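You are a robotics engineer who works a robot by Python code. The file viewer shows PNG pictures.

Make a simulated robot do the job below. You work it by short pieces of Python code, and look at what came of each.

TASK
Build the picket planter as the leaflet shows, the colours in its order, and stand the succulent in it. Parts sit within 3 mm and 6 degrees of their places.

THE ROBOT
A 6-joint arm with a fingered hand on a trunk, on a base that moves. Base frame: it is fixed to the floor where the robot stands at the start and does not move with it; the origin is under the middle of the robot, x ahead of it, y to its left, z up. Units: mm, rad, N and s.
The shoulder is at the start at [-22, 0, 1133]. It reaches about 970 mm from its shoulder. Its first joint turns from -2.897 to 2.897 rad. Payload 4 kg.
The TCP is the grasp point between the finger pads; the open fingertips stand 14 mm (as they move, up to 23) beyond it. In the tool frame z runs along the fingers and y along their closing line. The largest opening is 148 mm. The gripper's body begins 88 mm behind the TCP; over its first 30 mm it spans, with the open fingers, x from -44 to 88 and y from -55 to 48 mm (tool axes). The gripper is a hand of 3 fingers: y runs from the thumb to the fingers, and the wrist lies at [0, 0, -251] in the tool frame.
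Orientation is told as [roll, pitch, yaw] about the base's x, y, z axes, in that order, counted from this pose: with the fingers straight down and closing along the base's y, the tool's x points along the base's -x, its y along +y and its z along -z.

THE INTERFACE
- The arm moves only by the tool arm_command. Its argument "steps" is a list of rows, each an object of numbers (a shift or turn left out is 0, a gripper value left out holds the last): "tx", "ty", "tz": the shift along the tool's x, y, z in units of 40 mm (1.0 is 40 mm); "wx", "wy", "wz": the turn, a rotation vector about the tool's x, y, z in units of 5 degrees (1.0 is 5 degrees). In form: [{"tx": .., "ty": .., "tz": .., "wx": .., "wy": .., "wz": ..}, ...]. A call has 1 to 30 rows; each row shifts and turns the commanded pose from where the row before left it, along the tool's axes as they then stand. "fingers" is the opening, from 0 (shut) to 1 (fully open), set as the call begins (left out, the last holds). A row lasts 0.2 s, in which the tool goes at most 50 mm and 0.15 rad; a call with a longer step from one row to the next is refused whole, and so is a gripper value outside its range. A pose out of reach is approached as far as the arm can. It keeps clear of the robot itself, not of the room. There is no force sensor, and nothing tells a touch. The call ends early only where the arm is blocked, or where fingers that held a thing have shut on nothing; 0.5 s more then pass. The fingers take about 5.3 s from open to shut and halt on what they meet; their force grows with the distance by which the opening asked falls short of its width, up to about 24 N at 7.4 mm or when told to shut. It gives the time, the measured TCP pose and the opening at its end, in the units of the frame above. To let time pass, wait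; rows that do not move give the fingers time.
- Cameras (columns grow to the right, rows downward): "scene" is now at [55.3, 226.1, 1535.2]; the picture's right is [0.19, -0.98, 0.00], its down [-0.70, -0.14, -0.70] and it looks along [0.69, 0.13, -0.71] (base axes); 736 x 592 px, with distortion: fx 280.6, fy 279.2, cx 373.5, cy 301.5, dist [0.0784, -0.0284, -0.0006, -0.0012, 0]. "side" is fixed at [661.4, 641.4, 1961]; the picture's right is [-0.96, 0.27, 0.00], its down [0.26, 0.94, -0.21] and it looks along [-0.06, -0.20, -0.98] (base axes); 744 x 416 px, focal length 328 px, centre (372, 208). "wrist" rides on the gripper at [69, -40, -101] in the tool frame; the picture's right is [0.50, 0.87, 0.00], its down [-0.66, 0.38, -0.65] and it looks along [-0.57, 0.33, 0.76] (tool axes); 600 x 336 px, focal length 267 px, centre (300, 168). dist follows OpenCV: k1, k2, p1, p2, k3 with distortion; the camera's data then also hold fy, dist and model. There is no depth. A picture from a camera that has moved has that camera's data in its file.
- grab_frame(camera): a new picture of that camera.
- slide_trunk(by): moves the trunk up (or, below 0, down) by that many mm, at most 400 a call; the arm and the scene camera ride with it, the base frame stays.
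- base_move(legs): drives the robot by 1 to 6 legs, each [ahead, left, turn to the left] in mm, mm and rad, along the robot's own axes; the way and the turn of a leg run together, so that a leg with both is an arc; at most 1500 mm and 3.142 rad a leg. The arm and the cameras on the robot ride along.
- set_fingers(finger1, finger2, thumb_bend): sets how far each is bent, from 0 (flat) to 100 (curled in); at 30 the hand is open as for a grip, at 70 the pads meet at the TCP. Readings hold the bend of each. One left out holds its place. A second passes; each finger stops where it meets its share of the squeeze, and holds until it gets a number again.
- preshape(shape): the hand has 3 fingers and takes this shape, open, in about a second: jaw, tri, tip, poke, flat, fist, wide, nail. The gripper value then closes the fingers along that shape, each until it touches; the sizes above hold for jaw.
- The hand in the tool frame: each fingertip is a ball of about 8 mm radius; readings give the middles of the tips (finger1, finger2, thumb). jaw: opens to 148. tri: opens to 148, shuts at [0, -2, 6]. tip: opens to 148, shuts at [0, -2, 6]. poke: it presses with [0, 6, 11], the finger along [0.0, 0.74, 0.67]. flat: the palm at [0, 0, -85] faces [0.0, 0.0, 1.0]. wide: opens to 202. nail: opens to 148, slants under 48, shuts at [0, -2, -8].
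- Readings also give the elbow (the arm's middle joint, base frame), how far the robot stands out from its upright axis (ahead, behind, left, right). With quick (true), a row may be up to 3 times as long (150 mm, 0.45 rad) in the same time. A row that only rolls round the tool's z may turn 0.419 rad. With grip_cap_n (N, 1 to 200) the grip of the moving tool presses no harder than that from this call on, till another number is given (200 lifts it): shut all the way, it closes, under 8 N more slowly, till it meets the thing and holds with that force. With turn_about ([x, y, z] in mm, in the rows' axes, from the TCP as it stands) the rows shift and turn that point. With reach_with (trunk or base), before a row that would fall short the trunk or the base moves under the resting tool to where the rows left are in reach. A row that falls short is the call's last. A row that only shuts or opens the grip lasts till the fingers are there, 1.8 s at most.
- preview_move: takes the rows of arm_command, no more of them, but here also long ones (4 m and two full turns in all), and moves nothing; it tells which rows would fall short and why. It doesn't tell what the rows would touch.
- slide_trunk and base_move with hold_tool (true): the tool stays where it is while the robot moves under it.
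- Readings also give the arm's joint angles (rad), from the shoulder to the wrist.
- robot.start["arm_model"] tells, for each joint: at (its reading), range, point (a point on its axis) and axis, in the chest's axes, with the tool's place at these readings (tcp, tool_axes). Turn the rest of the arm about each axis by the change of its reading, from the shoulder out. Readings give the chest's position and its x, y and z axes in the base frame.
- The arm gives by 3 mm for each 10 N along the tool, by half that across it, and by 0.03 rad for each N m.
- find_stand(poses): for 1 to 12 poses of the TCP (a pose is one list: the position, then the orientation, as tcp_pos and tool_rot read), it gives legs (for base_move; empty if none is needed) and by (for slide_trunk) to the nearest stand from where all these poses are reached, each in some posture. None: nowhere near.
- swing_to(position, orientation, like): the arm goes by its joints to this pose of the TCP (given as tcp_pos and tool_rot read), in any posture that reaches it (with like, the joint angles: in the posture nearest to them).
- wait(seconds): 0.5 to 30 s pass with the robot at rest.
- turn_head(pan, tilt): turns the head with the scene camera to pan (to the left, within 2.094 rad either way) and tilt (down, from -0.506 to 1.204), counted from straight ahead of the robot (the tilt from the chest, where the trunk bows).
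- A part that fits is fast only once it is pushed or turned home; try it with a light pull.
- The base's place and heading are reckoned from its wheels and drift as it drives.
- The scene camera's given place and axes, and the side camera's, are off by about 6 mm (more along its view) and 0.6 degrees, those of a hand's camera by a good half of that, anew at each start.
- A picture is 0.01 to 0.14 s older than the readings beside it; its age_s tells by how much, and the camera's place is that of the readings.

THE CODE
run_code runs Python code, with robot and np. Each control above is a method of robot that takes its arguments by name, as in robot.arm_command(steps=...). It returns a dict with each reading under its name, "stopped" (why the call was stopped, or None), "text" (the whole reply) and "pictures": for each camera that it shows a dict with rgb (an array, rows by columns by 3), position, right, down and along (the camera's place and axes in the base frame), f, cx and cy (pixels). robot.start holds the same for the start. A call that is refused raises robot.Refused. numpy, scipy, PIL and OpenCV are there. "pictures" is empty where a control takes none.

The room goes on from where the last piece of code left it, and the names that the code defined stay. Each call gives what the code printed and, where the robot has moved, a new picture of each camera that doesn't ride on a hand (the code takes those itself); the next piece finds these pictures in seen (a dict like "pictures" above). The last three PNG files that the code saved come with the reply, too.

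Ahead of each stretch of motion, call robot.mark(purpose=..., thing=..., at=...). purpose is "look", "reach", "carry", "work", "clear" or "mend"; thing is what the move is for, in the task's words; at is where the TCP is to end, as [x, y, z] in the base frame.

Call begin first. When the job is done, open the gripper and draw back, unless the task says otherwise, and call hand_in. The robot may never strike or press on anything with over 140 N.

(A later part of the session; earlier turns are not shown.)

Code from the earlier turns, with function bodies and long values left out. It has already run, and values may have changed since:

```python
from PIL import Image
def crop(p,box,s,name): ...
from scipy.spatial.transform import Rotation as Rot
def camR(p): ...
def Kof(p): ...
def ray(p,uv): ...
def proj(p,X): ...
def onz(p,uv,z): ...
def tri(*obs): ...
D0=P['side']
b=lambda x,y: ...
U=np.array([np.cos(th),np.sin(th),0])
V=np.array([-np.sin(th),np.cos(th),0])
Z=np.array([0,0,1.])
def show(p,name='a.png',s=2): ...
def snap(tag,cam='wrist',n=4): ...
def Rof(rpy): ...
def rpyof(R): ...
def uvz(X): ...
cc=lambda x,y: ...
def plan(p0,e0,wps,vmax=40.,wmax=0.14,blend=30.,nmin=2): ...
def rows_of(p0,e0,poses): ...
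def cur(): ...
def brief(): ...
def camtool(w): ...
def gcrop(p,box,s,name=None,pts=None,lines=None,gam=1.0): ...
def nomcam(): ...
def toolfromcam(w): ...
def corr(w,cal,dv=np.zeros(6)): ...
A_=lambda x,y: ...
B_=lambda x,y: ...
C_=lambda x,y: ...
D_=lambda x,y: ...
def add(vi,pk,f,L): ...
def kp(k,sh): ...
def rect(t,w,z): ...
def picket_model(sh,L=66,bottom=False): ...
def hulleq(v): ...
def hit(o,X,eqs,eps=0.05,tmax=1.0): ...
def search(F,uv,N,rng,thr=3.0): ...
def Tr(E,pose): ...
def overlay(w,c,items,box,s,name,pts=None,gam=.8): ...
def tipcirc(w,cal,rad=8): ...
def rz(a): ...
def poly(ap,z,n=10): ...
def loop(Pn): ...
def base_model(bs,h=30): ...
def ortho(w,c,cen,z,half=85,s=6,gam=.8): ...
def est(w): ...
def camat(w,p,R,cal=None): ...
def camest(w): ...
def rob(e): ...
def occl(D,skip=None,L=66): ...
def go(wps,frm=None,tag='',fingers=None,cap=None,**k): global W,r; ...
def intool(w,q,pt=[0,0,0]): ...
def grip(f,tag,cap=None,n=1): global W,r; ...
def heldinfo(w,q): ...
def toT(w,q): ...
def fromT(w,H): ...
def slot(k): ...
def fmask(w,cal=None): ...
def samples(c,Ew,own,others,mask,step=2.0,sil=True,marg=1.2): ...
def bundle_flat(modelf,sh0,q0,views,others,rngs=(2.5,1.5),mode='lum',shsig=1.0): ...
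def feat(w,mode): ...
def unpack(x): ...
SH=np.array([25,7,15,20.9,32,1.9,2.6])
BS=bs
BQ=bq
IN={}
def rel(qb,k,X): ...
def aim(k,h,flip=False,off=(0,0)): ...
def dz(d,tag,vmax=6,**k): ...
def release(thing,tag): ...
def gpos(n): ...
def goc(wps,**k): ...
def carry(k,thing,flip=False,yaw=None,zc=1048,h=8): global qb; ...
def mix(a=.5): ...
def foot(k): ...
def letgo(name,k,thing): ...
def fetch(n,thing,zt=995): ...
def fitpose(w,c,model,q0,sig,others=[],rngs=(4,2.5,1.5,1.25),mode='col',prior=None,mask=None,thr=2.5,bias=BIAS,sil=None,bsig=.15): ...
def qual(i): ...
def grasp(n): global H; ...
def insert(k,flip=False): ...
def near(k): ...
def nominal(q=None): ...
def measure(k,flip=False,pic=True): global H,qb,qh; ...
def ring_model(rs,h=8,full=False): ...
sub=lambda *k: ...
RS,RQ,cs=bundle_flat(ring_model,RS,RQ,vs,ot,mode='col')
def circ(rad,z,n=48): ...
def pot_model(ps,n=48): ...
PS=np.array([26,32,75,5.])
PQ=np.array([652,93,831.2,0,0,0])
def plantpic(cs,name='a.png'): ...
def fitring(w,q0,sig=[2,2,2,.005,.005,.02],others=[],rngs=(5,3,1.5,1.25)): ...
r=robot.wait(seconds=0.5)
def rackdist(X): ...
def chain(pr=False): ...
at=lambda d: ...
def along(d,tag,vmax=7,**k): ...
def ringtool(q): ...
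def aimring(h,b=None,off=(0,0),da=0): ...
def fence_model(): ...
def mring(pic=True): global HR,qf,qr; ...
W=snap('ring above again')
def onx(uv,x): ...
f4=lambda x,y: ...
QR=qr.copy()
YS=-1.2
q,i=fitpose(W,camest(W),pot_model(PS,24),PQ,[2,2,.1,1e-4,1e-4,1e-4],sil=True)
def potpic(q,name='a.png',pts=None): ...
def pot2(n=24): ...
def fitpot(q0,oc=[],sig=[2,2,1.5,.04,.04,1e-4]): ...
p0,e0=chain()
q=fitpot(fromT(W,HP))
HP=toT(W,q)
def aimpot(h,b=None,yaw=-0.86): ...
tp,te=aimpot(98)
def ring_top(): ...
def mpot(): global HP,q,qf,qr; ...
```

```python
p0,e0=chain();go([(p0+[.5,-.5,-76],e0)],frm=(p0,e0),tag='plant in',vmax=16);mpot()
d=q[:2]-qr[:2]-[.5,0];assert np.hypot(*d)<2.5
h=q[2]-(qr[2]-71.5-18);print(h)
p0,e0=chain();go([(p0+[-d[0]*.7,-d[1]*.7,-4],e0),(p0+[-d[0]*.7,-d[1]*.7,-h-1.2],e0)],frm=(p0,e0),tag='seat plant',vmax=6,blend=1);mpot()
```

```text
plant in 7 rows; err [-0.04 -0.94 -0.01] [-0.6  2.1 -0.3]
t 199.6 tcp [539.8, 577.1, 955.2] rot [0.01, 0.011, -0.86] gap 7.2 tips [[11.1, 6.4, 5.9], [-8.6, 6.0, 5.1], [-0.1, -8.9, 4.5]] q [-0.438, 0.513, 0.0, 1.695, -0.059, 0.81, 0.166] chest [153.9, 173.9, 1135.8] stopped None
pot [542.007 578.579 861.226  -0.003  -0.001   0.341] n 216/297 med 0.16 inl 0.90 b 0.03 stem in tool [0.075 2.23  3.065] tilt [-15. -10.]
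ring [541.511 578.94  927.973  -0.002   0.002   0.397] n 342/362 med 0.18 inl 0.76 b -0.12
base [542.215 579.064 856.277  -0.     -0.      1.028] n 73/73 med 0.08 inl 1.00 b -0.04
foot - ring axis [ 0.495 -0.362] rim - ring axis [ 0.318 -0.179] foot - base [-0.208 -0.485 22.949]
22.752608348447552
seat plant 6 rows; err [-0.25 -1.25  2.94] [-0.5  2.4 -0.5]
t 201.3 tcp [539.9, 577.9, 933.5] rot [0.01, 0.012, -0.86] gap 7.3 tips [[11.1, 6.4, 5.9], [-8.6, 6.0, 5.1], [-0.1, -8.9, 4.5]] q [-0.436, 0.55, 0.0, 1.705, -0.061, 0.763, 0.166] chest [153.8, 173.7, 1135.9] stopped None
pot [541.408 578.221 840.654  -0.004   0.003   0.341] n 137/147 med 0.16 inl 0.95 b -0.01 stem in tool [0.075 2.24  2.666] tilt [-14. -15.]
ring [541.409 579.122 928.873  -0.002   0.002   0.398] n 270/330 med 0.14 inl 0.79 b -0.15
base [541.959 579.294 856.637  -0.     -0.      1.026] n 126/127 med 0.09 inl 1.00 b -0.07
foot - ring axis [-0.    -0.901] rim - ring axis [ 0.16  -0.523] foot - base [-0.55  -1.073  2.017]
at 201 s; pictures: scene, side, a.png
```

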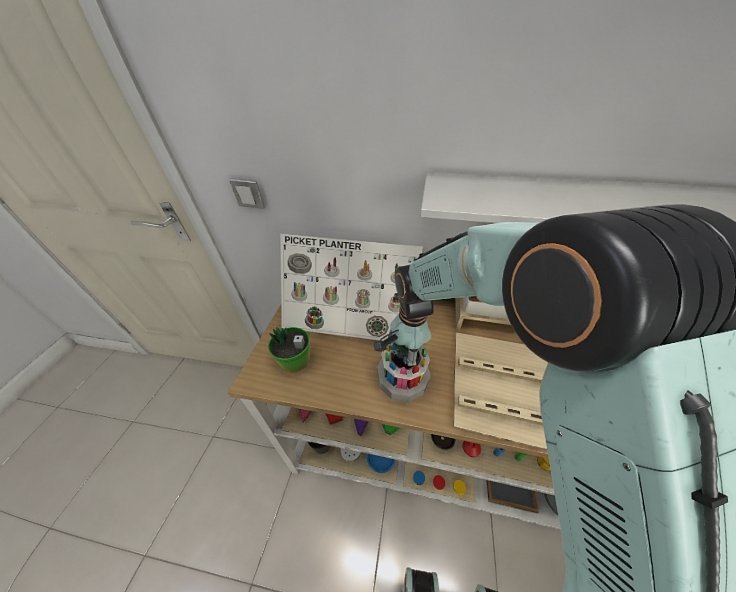

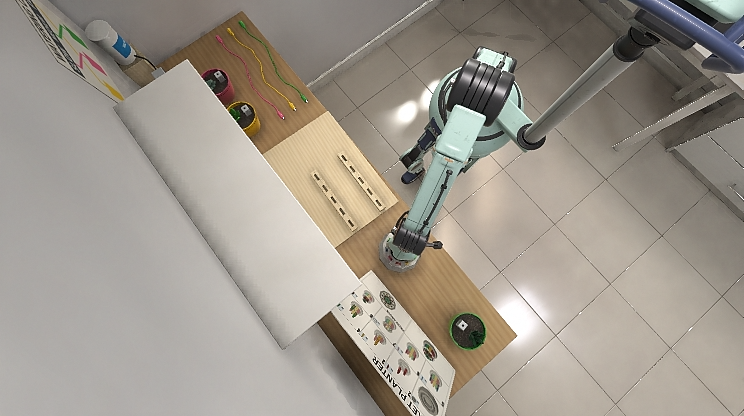

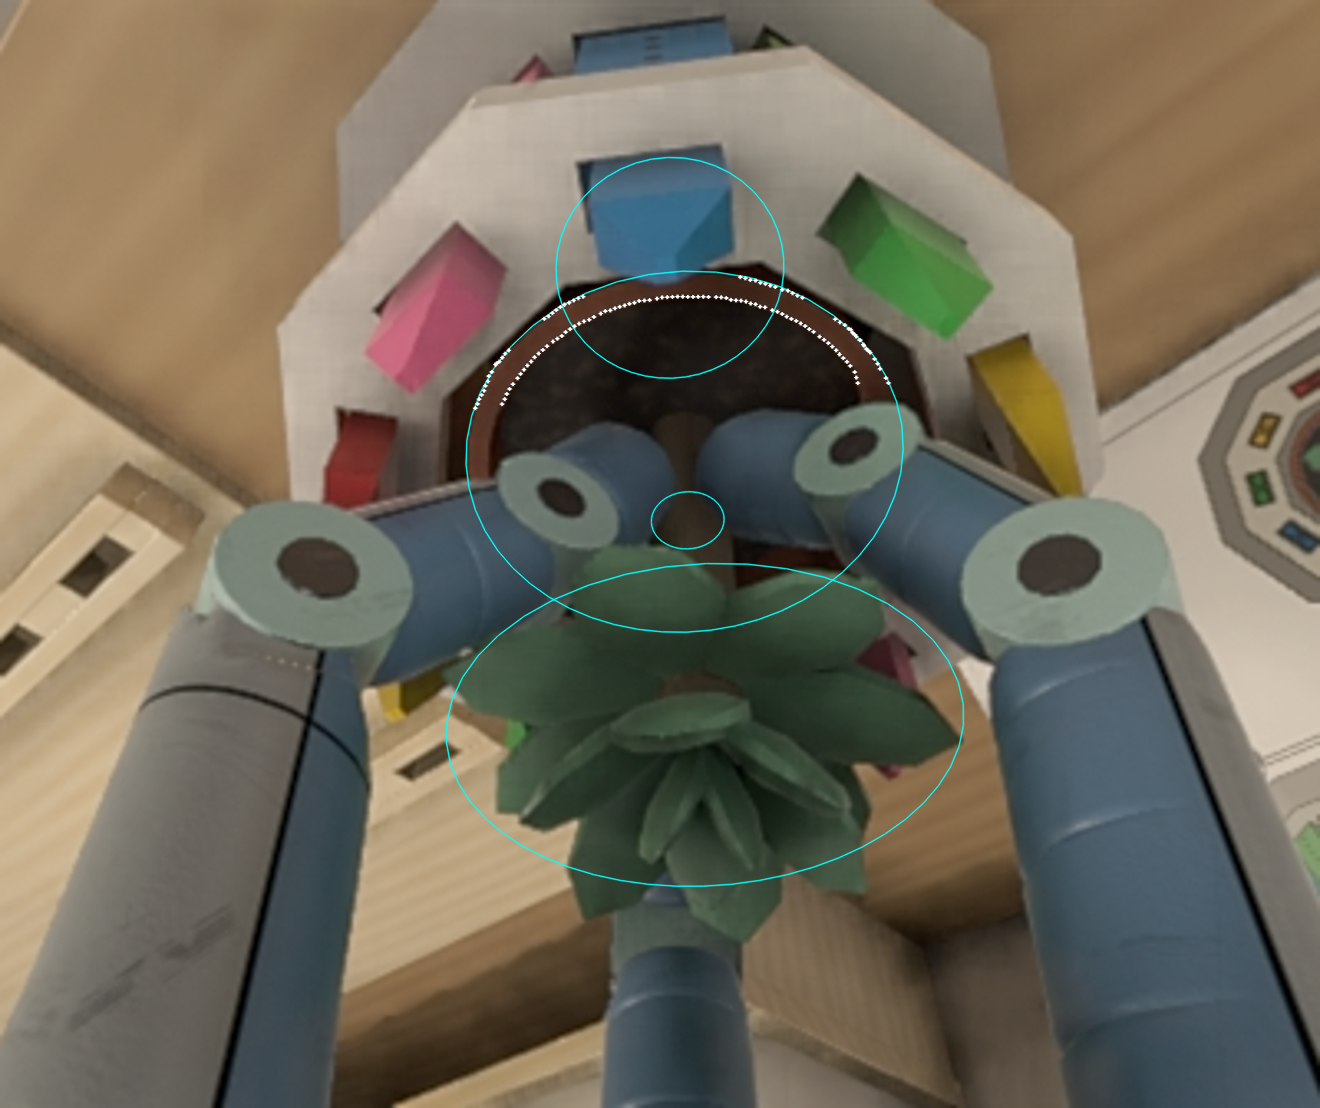

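```python
p0,e0=chain();sh_=Rof(e0)@[.4,2.3,0];sh_[2]=0;print(p0)
robot.mark(purpose="clear",thing="succulent",at=[float(p0[0]),float(p0[1]),1030.])
pb=np.r_[p0[:2],0];ez=np.r_[0,0,e0[2]]
go([(pb+[0,0,933.5],e0)],frm=(p0,e0),tag='open1',fingers=0.16,nmin=3);qpot=q.copy()
goc([(pb+sh_+[0,0,942],ez)],tag='open2',fingers=0.27,nmin=2)
q=fitpot(qpot,occl(IN),sig=[1.5,1.5,.7,.01,.01,1e-4]);potpic(q,'b.png')
goc([(pb+sh_+[0,0,956],ez)],tag='open3',fingers=0.375,nmin=2)
q=fitpot(q,occl(IN),sig=[1.5,1.5,.7,.01,.01,1e-4]);potpic(q,'c.png')
assert r['finger_gap']>50
goc([(pb+sh_+[0,0,1015],ez)],tag='open4',fingers=0.5,vmax=14)
show(W,'a.png',2.5)
```

```text
[540.193 578.341 930.358]
open1 3 rows; err [-0.28 -0.22  0.15] [-0.3  2.5 -0.3]
t 202.6 tcp [539.4, 578.7, 933.8] rot [0.01, 0.012, -0.86] gap 23.2 tips [[17.6, 10.2, 6.0], [-17.0, 10.3, 6.4], [-0.1, -19.7, 5.8]] q [-0.436, 0.548, 0.0, 1.705, -0.061, 0.764, 0.168] chest [153.8, 173.8, 1135.8] stopped None
open2 2 rows; err [ 0.07 -0.33  0.39] [-0.7  3.4 -1.1]
t 203.5 tcp [541.5, 580.9, 942.2] rot [-0.001, 0.003, -0.861] gap 39.0 tips [[24.0, 14.4, 6.5], [-23.6, 14.5, 6.5], [0.0, -29.1, 5.9]] q [-0.44, 0.545, 0.0, 1.681, -0.068, 0.803, 0.175] chest [153.8, 173.7, 1135.8] stopped None
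pot [542.069 578.846 840.607  -0.009  -0.      0.341] n 163/304 med 0.21 inl 0.76 b -0.06 stem in tool [-0.237 -0.122 11.79 ] tilt [-12.  -2.]
open3 2 rows; err [-0.3   0.75 -0.33] [ 0.8  3.7 -1.2]
t 204.1 tcp [541.1, 580.7, 956.0] rot [0.001, 0.003, -0.861] gap 54.2 tips [[31.2, 18.1, 5.7], [-31.1, 17.9, 5.4], [-0.9, -36.2, 5.9]] q [-0.442, 0.524, 0.0, 1.67, -0.068, 0.834, 0.173] chest [153.7, 173.7, 1135.8] stopped None
pot [541.984 578.483 839.772  -0.023  -0.008   0.341] n 206/315 med 0.19 inl 0.77 b -0.07 stem in tool [-0.113 -1.035 25.925] tilt [-28.  -2.]
open4 6 rows; err [-0.08 -0.8   0.16] [ 1.2  3.6 -1. ]
t 205.6 tcp [541.7, 580.0, 1015.1] rot [0.001, 0.003, -0.861] gap 73.3 tips [[38.9, 23.7, 6.5], [-38.5, 23.5, 6.0], [0.2, -45.7, 6.8]] q [-0.449, 0.438, 0.0, 1.627, -0.061, 0.963, 0.169] chest [153.8, 173.8, 1135.8] stopped None
at 206 s; pictures: scene, side, b.png, c.png, a.png
```

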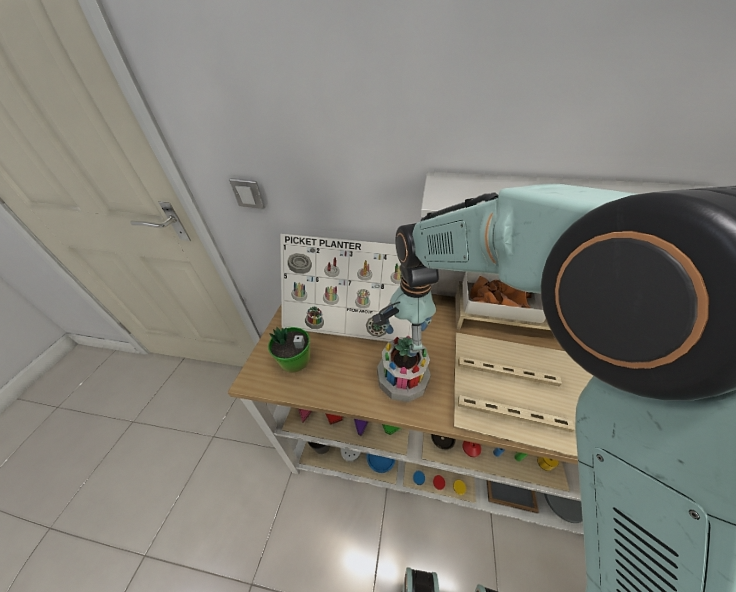

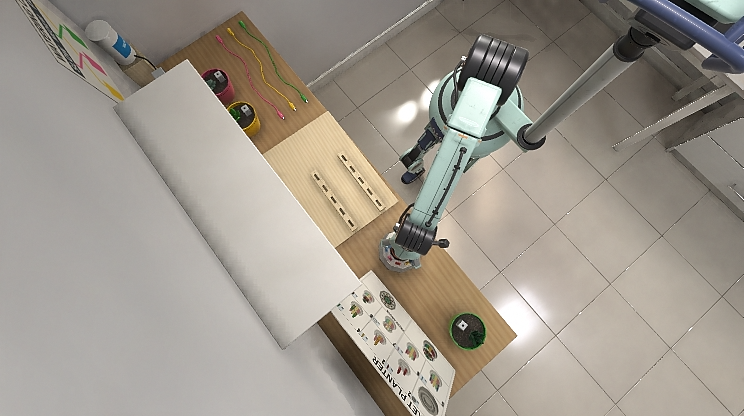

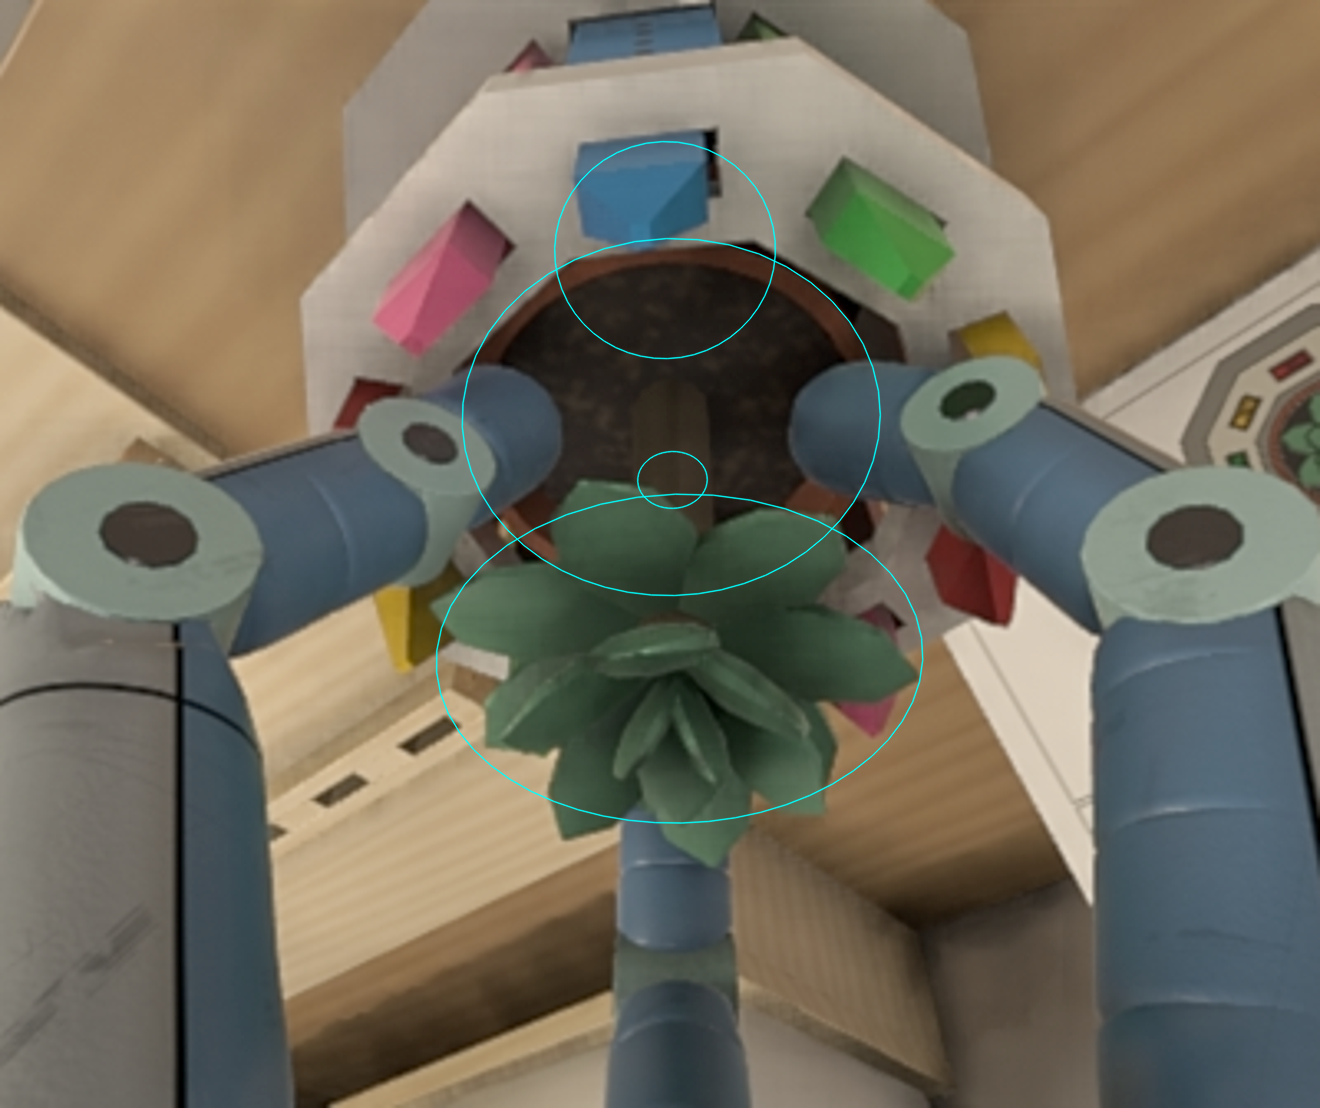

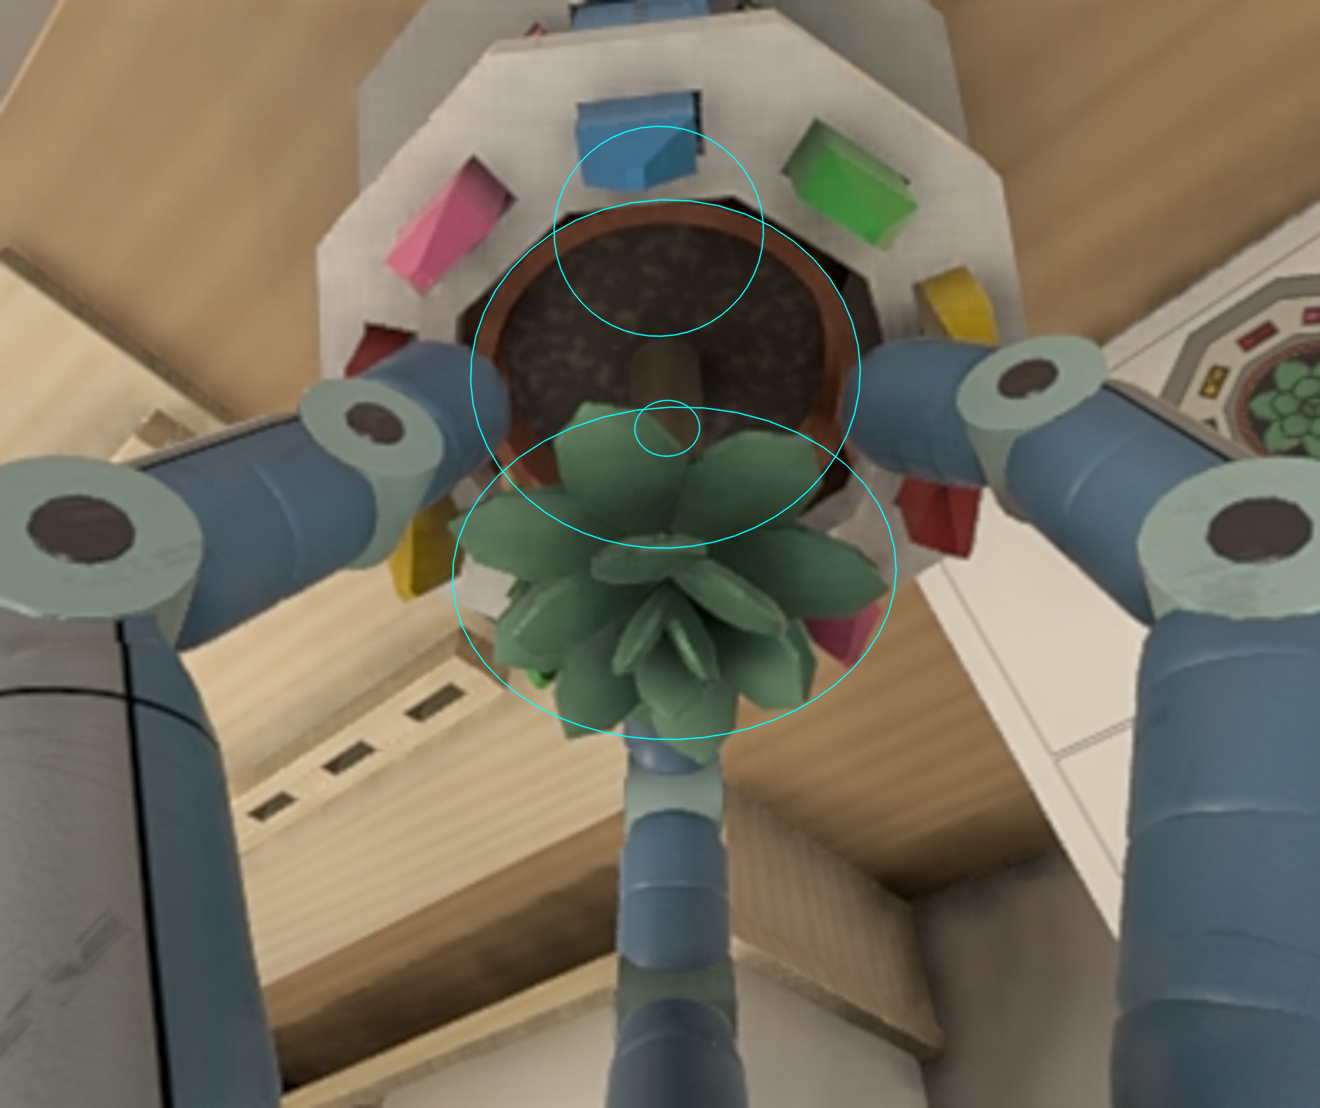

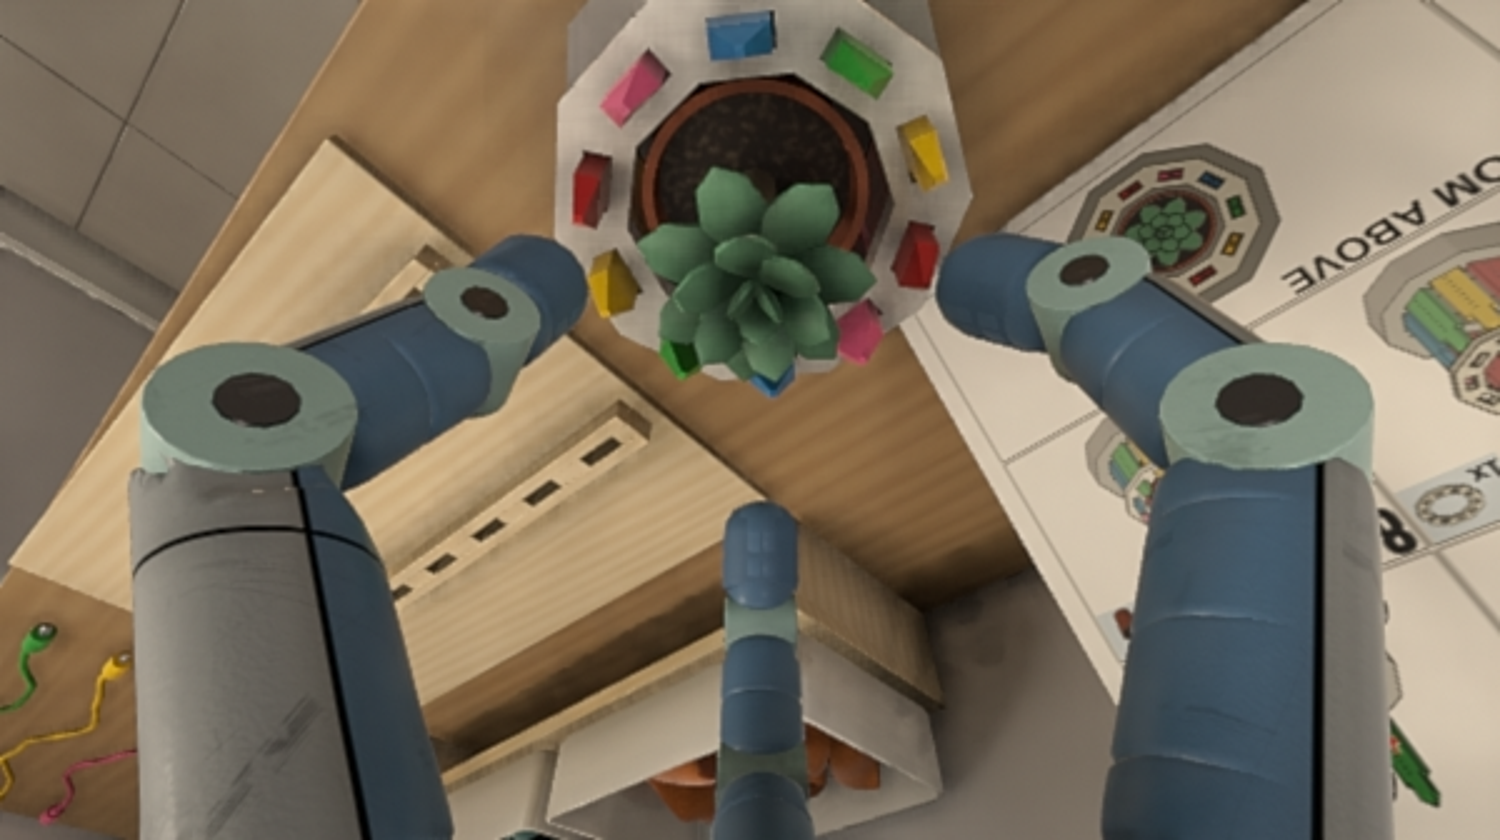

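```python
c=camest(W)
po=[hulleq(Tr(np.r_[circ(32,127,12),circ(32,135,12),circ(22,148,12)],qpot))]
qr,i=fitpose(W,c,ring_top(),QR,[2,2,2,.02,.02,.03],occl(IN)+po,sil=False,bias=0,rngs=(4,2.5,1.5));print('ring',qr,qual(i))
oc=[hulleq(Tr(p,qr)) for p in ring_model(RS,9)[1]]
qf,i=fitpose(W,c,base_model(BS),BQ,[1,1,.3,.001,.001,.02],oc+occl(IN)+po+[hulleq(Tr(pot_model(PS,16)[1][0],qpot))],sil=False,bias=0,rngs=(3,2,1.5));print('base',qf,qual(i))
B_=np.r_[(qf[:3]+BQ[:3])/2,0,0,BQ[5]]
print('ring - place',qr[:3]-B_[:3]-[0,0,71.5],np.degrees(qr[3:]-B_[3:]+[0,0,np.pi/5]))
q=fitpot(np.r_[qpot[:2],839,0,0,0],oc+occl(IN)+po,sig=[2,2,2,.002,.002,1e-4]);print('pot - place',q[:3]-B_[:3]+[0,0,18])
E,parts=picket_model(SH,60);E=np.array([e for e in E if e[:,2].max()>10]);E[:,:,2]=np.maximum(E[:,:,2],10.5)
for n,v in IN.items():
    p_,i=fitpose(W,c,(E,parts),v,[2,2,1,.005,.005,.03],po+occl(IN,n),rngs=(3,2,1.5),bias=-.1);print(n,(rel(B_,int(n[1]),p_[:3])-[0,0,62.5]).round(1),qual(i))
```

```text
ring [542.859 579.791 927.766   0.002  -0.001   0.386] n 288/288 med 0.13 inl 0.90 b 0.07
base [542.732 579.389 856.346  -0.     -0.      1.022] n 34/36 med 0.10 inl 0.91 b -0.08
ring - place [ 0.628  0.138 -0.117] [ 0.127 -0.037 -0.632]
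pot [541.907 579.011 838.952  -0.     -0.      0.   ] n 137/142 med 0.12 inl 0.98 b 0.03 stem in tool [-0.754 -0.073 86.206] tilt [-4. -1.]
pot - place [-0.324 -0.642  0.569]
R0 [-0.2 -0.8  0.2] n 51/59 med 0.18 inl 0.90 b -0.15
R5 [-0.2  0.6  0.2] n 71/76 med 0.17 inl 0.87 b -0.15
Y1 [ 0.7 -0.5  0.2] n 73/79 med 0.17 inl 0.79 b -0.14
Y6 [ 0.2 -0.5  0.2] n 43/50 med 0.22 inl 0.74 b -0.06
G2 [-0.1 -0.6  0.3] n 72/84 med 0.20 inl 0.85 b -0.19
G7 [-0.5 -0.2  0. ] n 0/0 med 9.00 inl 0.00 b 0.00
B3 [-0.2 -0.5  0.1] n 57/70 med 0.11 inl 0.89 b -0.10
B8 [-0.5  0.1  0. ] n 0/0 med 9.00 inl 0.00 b 0.00
P4 [-0.1 -0.7  0.7] n 78/84 med 0.23 inl 0.69 b -0.03
P9 [ 0.  -0.9  0.2] n 14/14 med 0.10 inl 0.86 b -0.12
at 206 s; pictures: a.png
```

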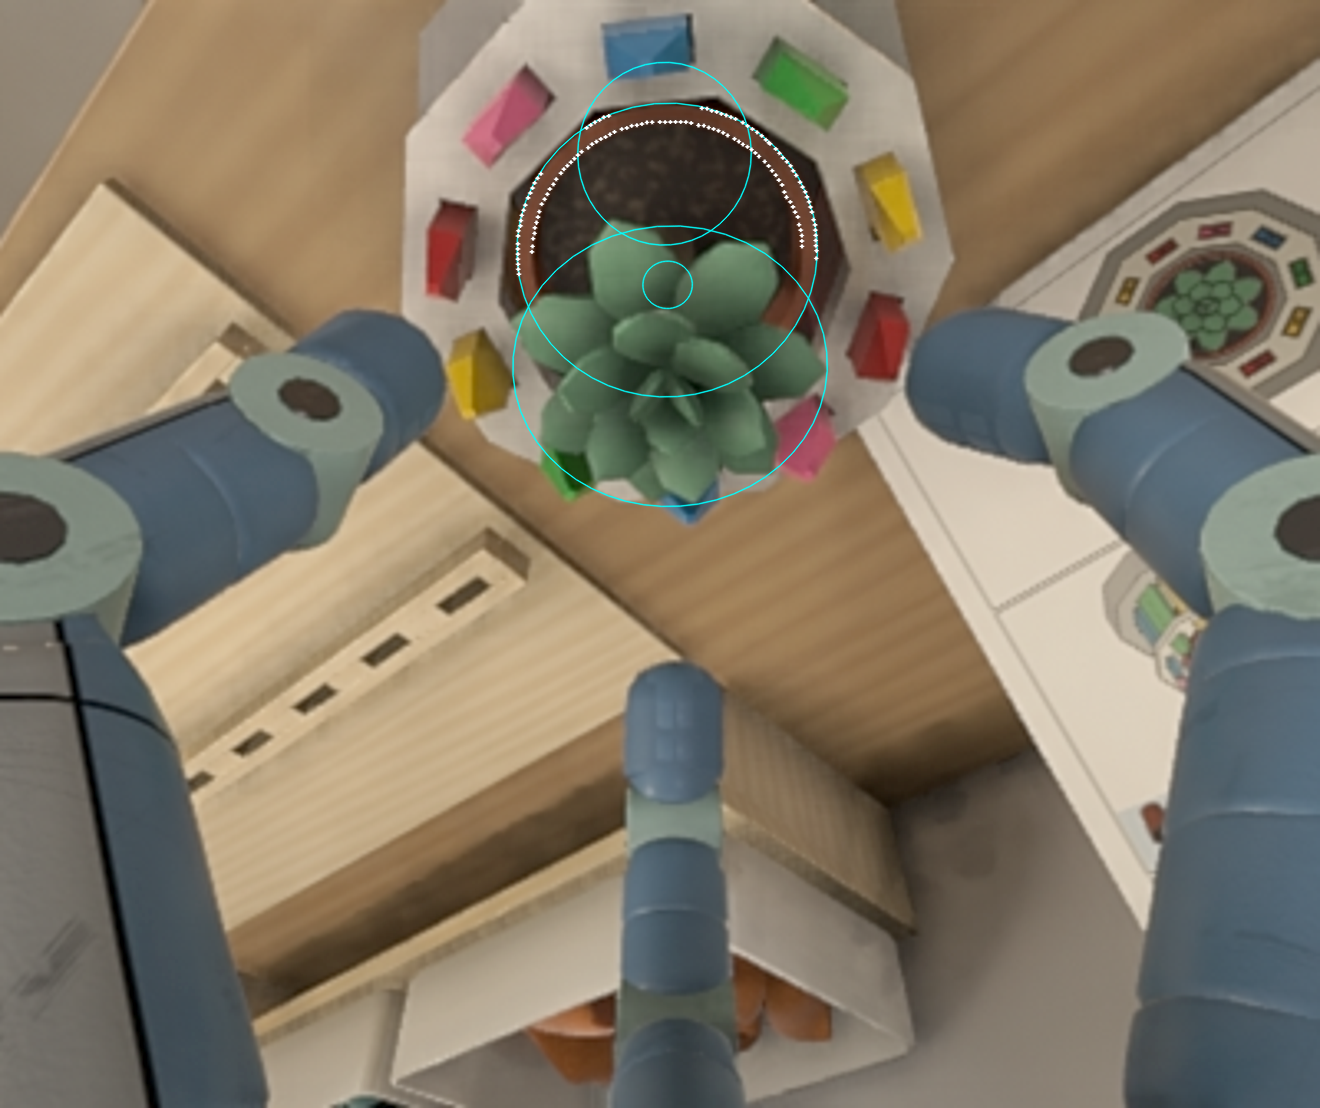

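```python
t=655*U+130*V+1110*Z;p0,e0=chain()
robot.mark(purpose="clear",thing="picket planter",at=[float(v) for v in t])
go([(p0+[0,0,30],e0),(t,e0)],frm=(p0,e0),tag='back',fingers=1.0,blend=15)
s4=snap('end','scene');d4=snap('end','side')
Image.fromarray(np.hstack([gcrop(s4,(290,295,450,410),6),gcrop(d4,(350,210,440,325),6)])).save('a.png')
Image.fromarray(np.vstack([D0['rgb'],d4['rgb']])).save('b.png')
```

```text
back 8 rows; err [-0.3  -0.61 -0.22] [ 1.1  4.7 -0.9]
t 207.7 tcp [552.4, 373.8, 1109.7] rot [0.001, 0.005, -0.861] gap 146.6 tips [[71.1, 41.2, 5.9], [-71.4, 41.5, 6.1], [0.8, -82.0, 5.9]] q [-0.075, 0.033, 0.0, 1.922, -0.003, 1.061, -0.236] chest [153.9, 173.9, 1135.8] stopped None
at 208 s; pictures: scene, side, a.png, b.png
```

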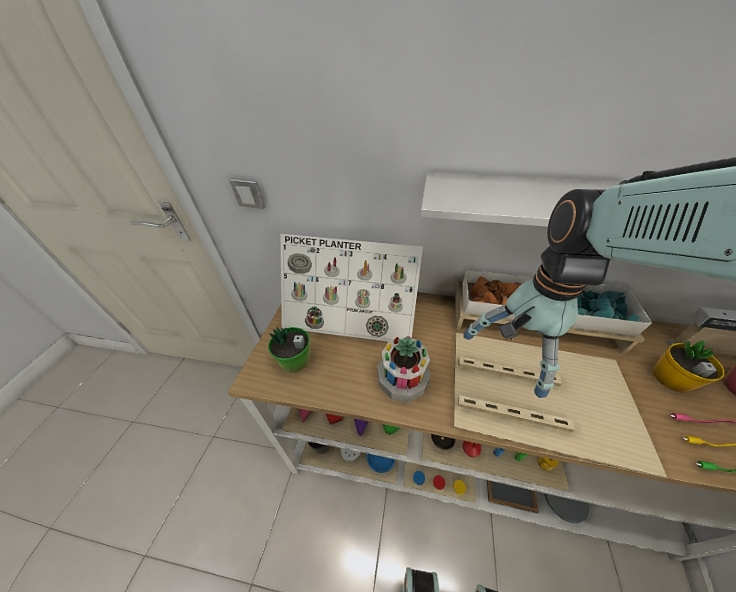

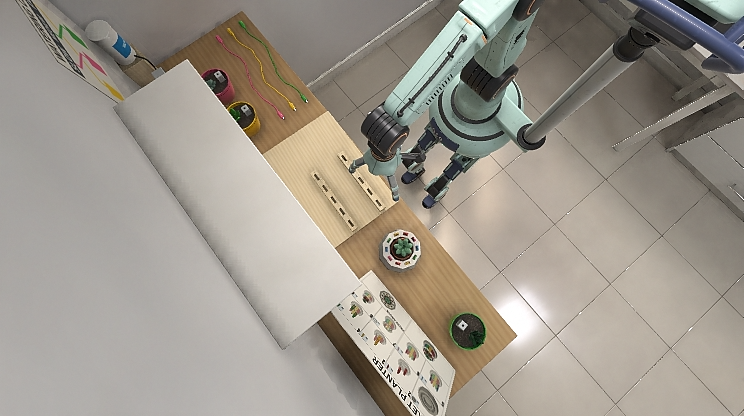

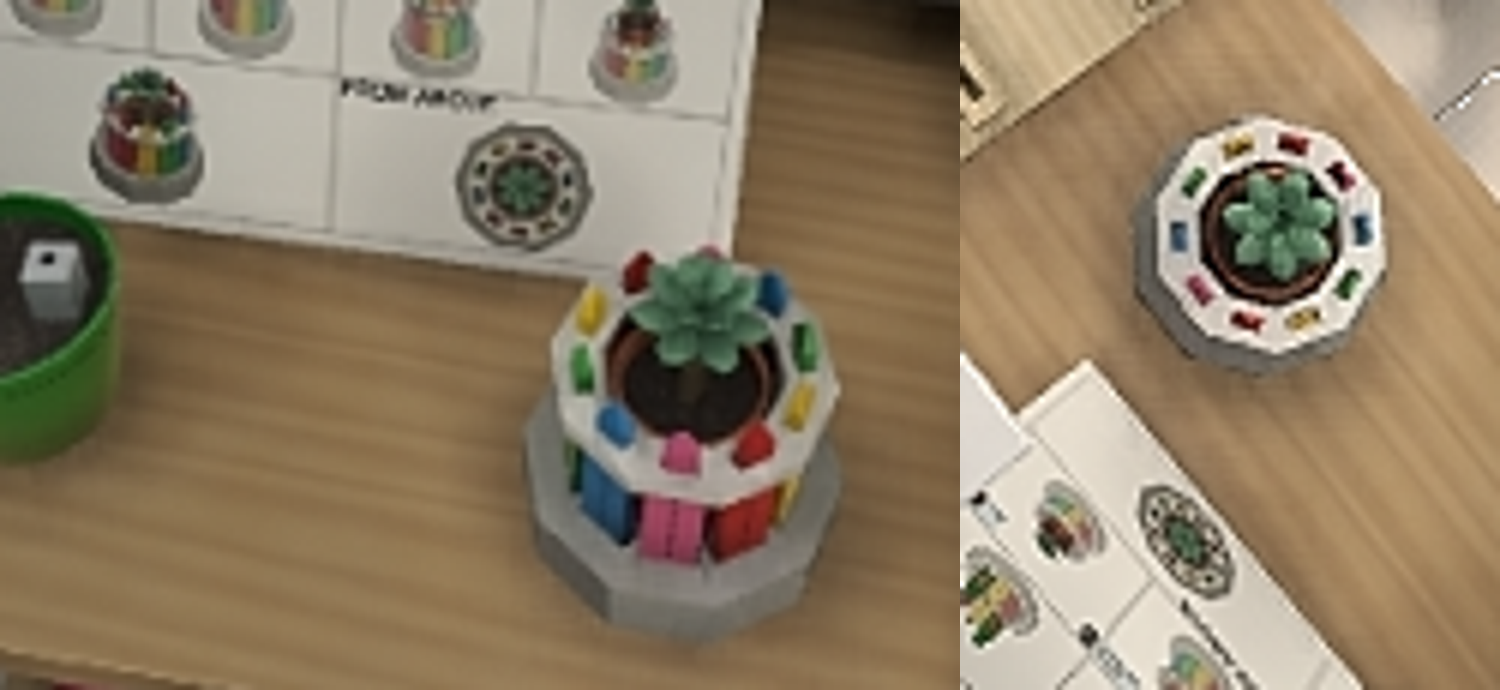

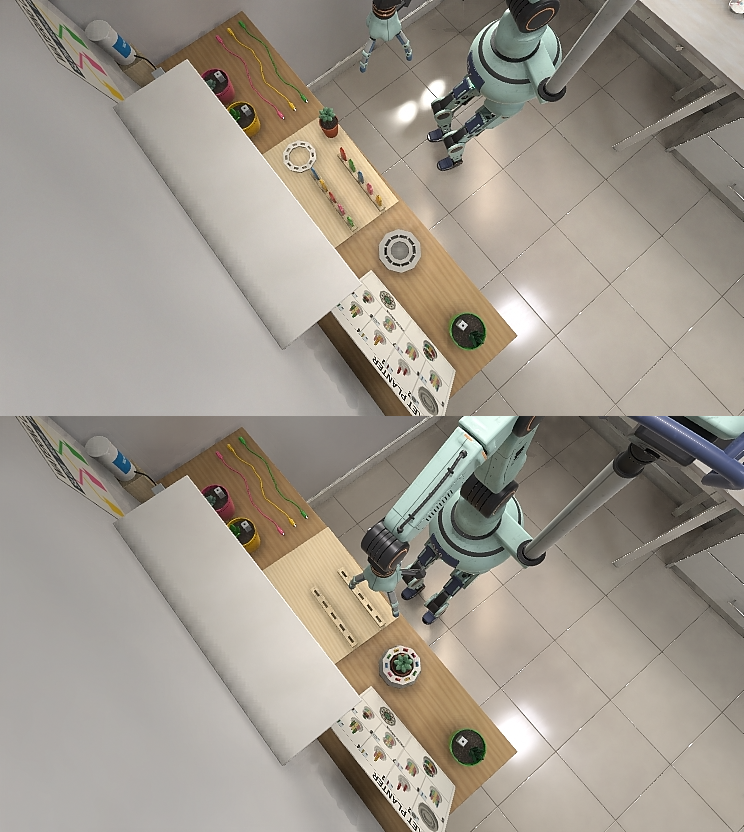

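Request:
hand_in()

```text
Handed in.
```

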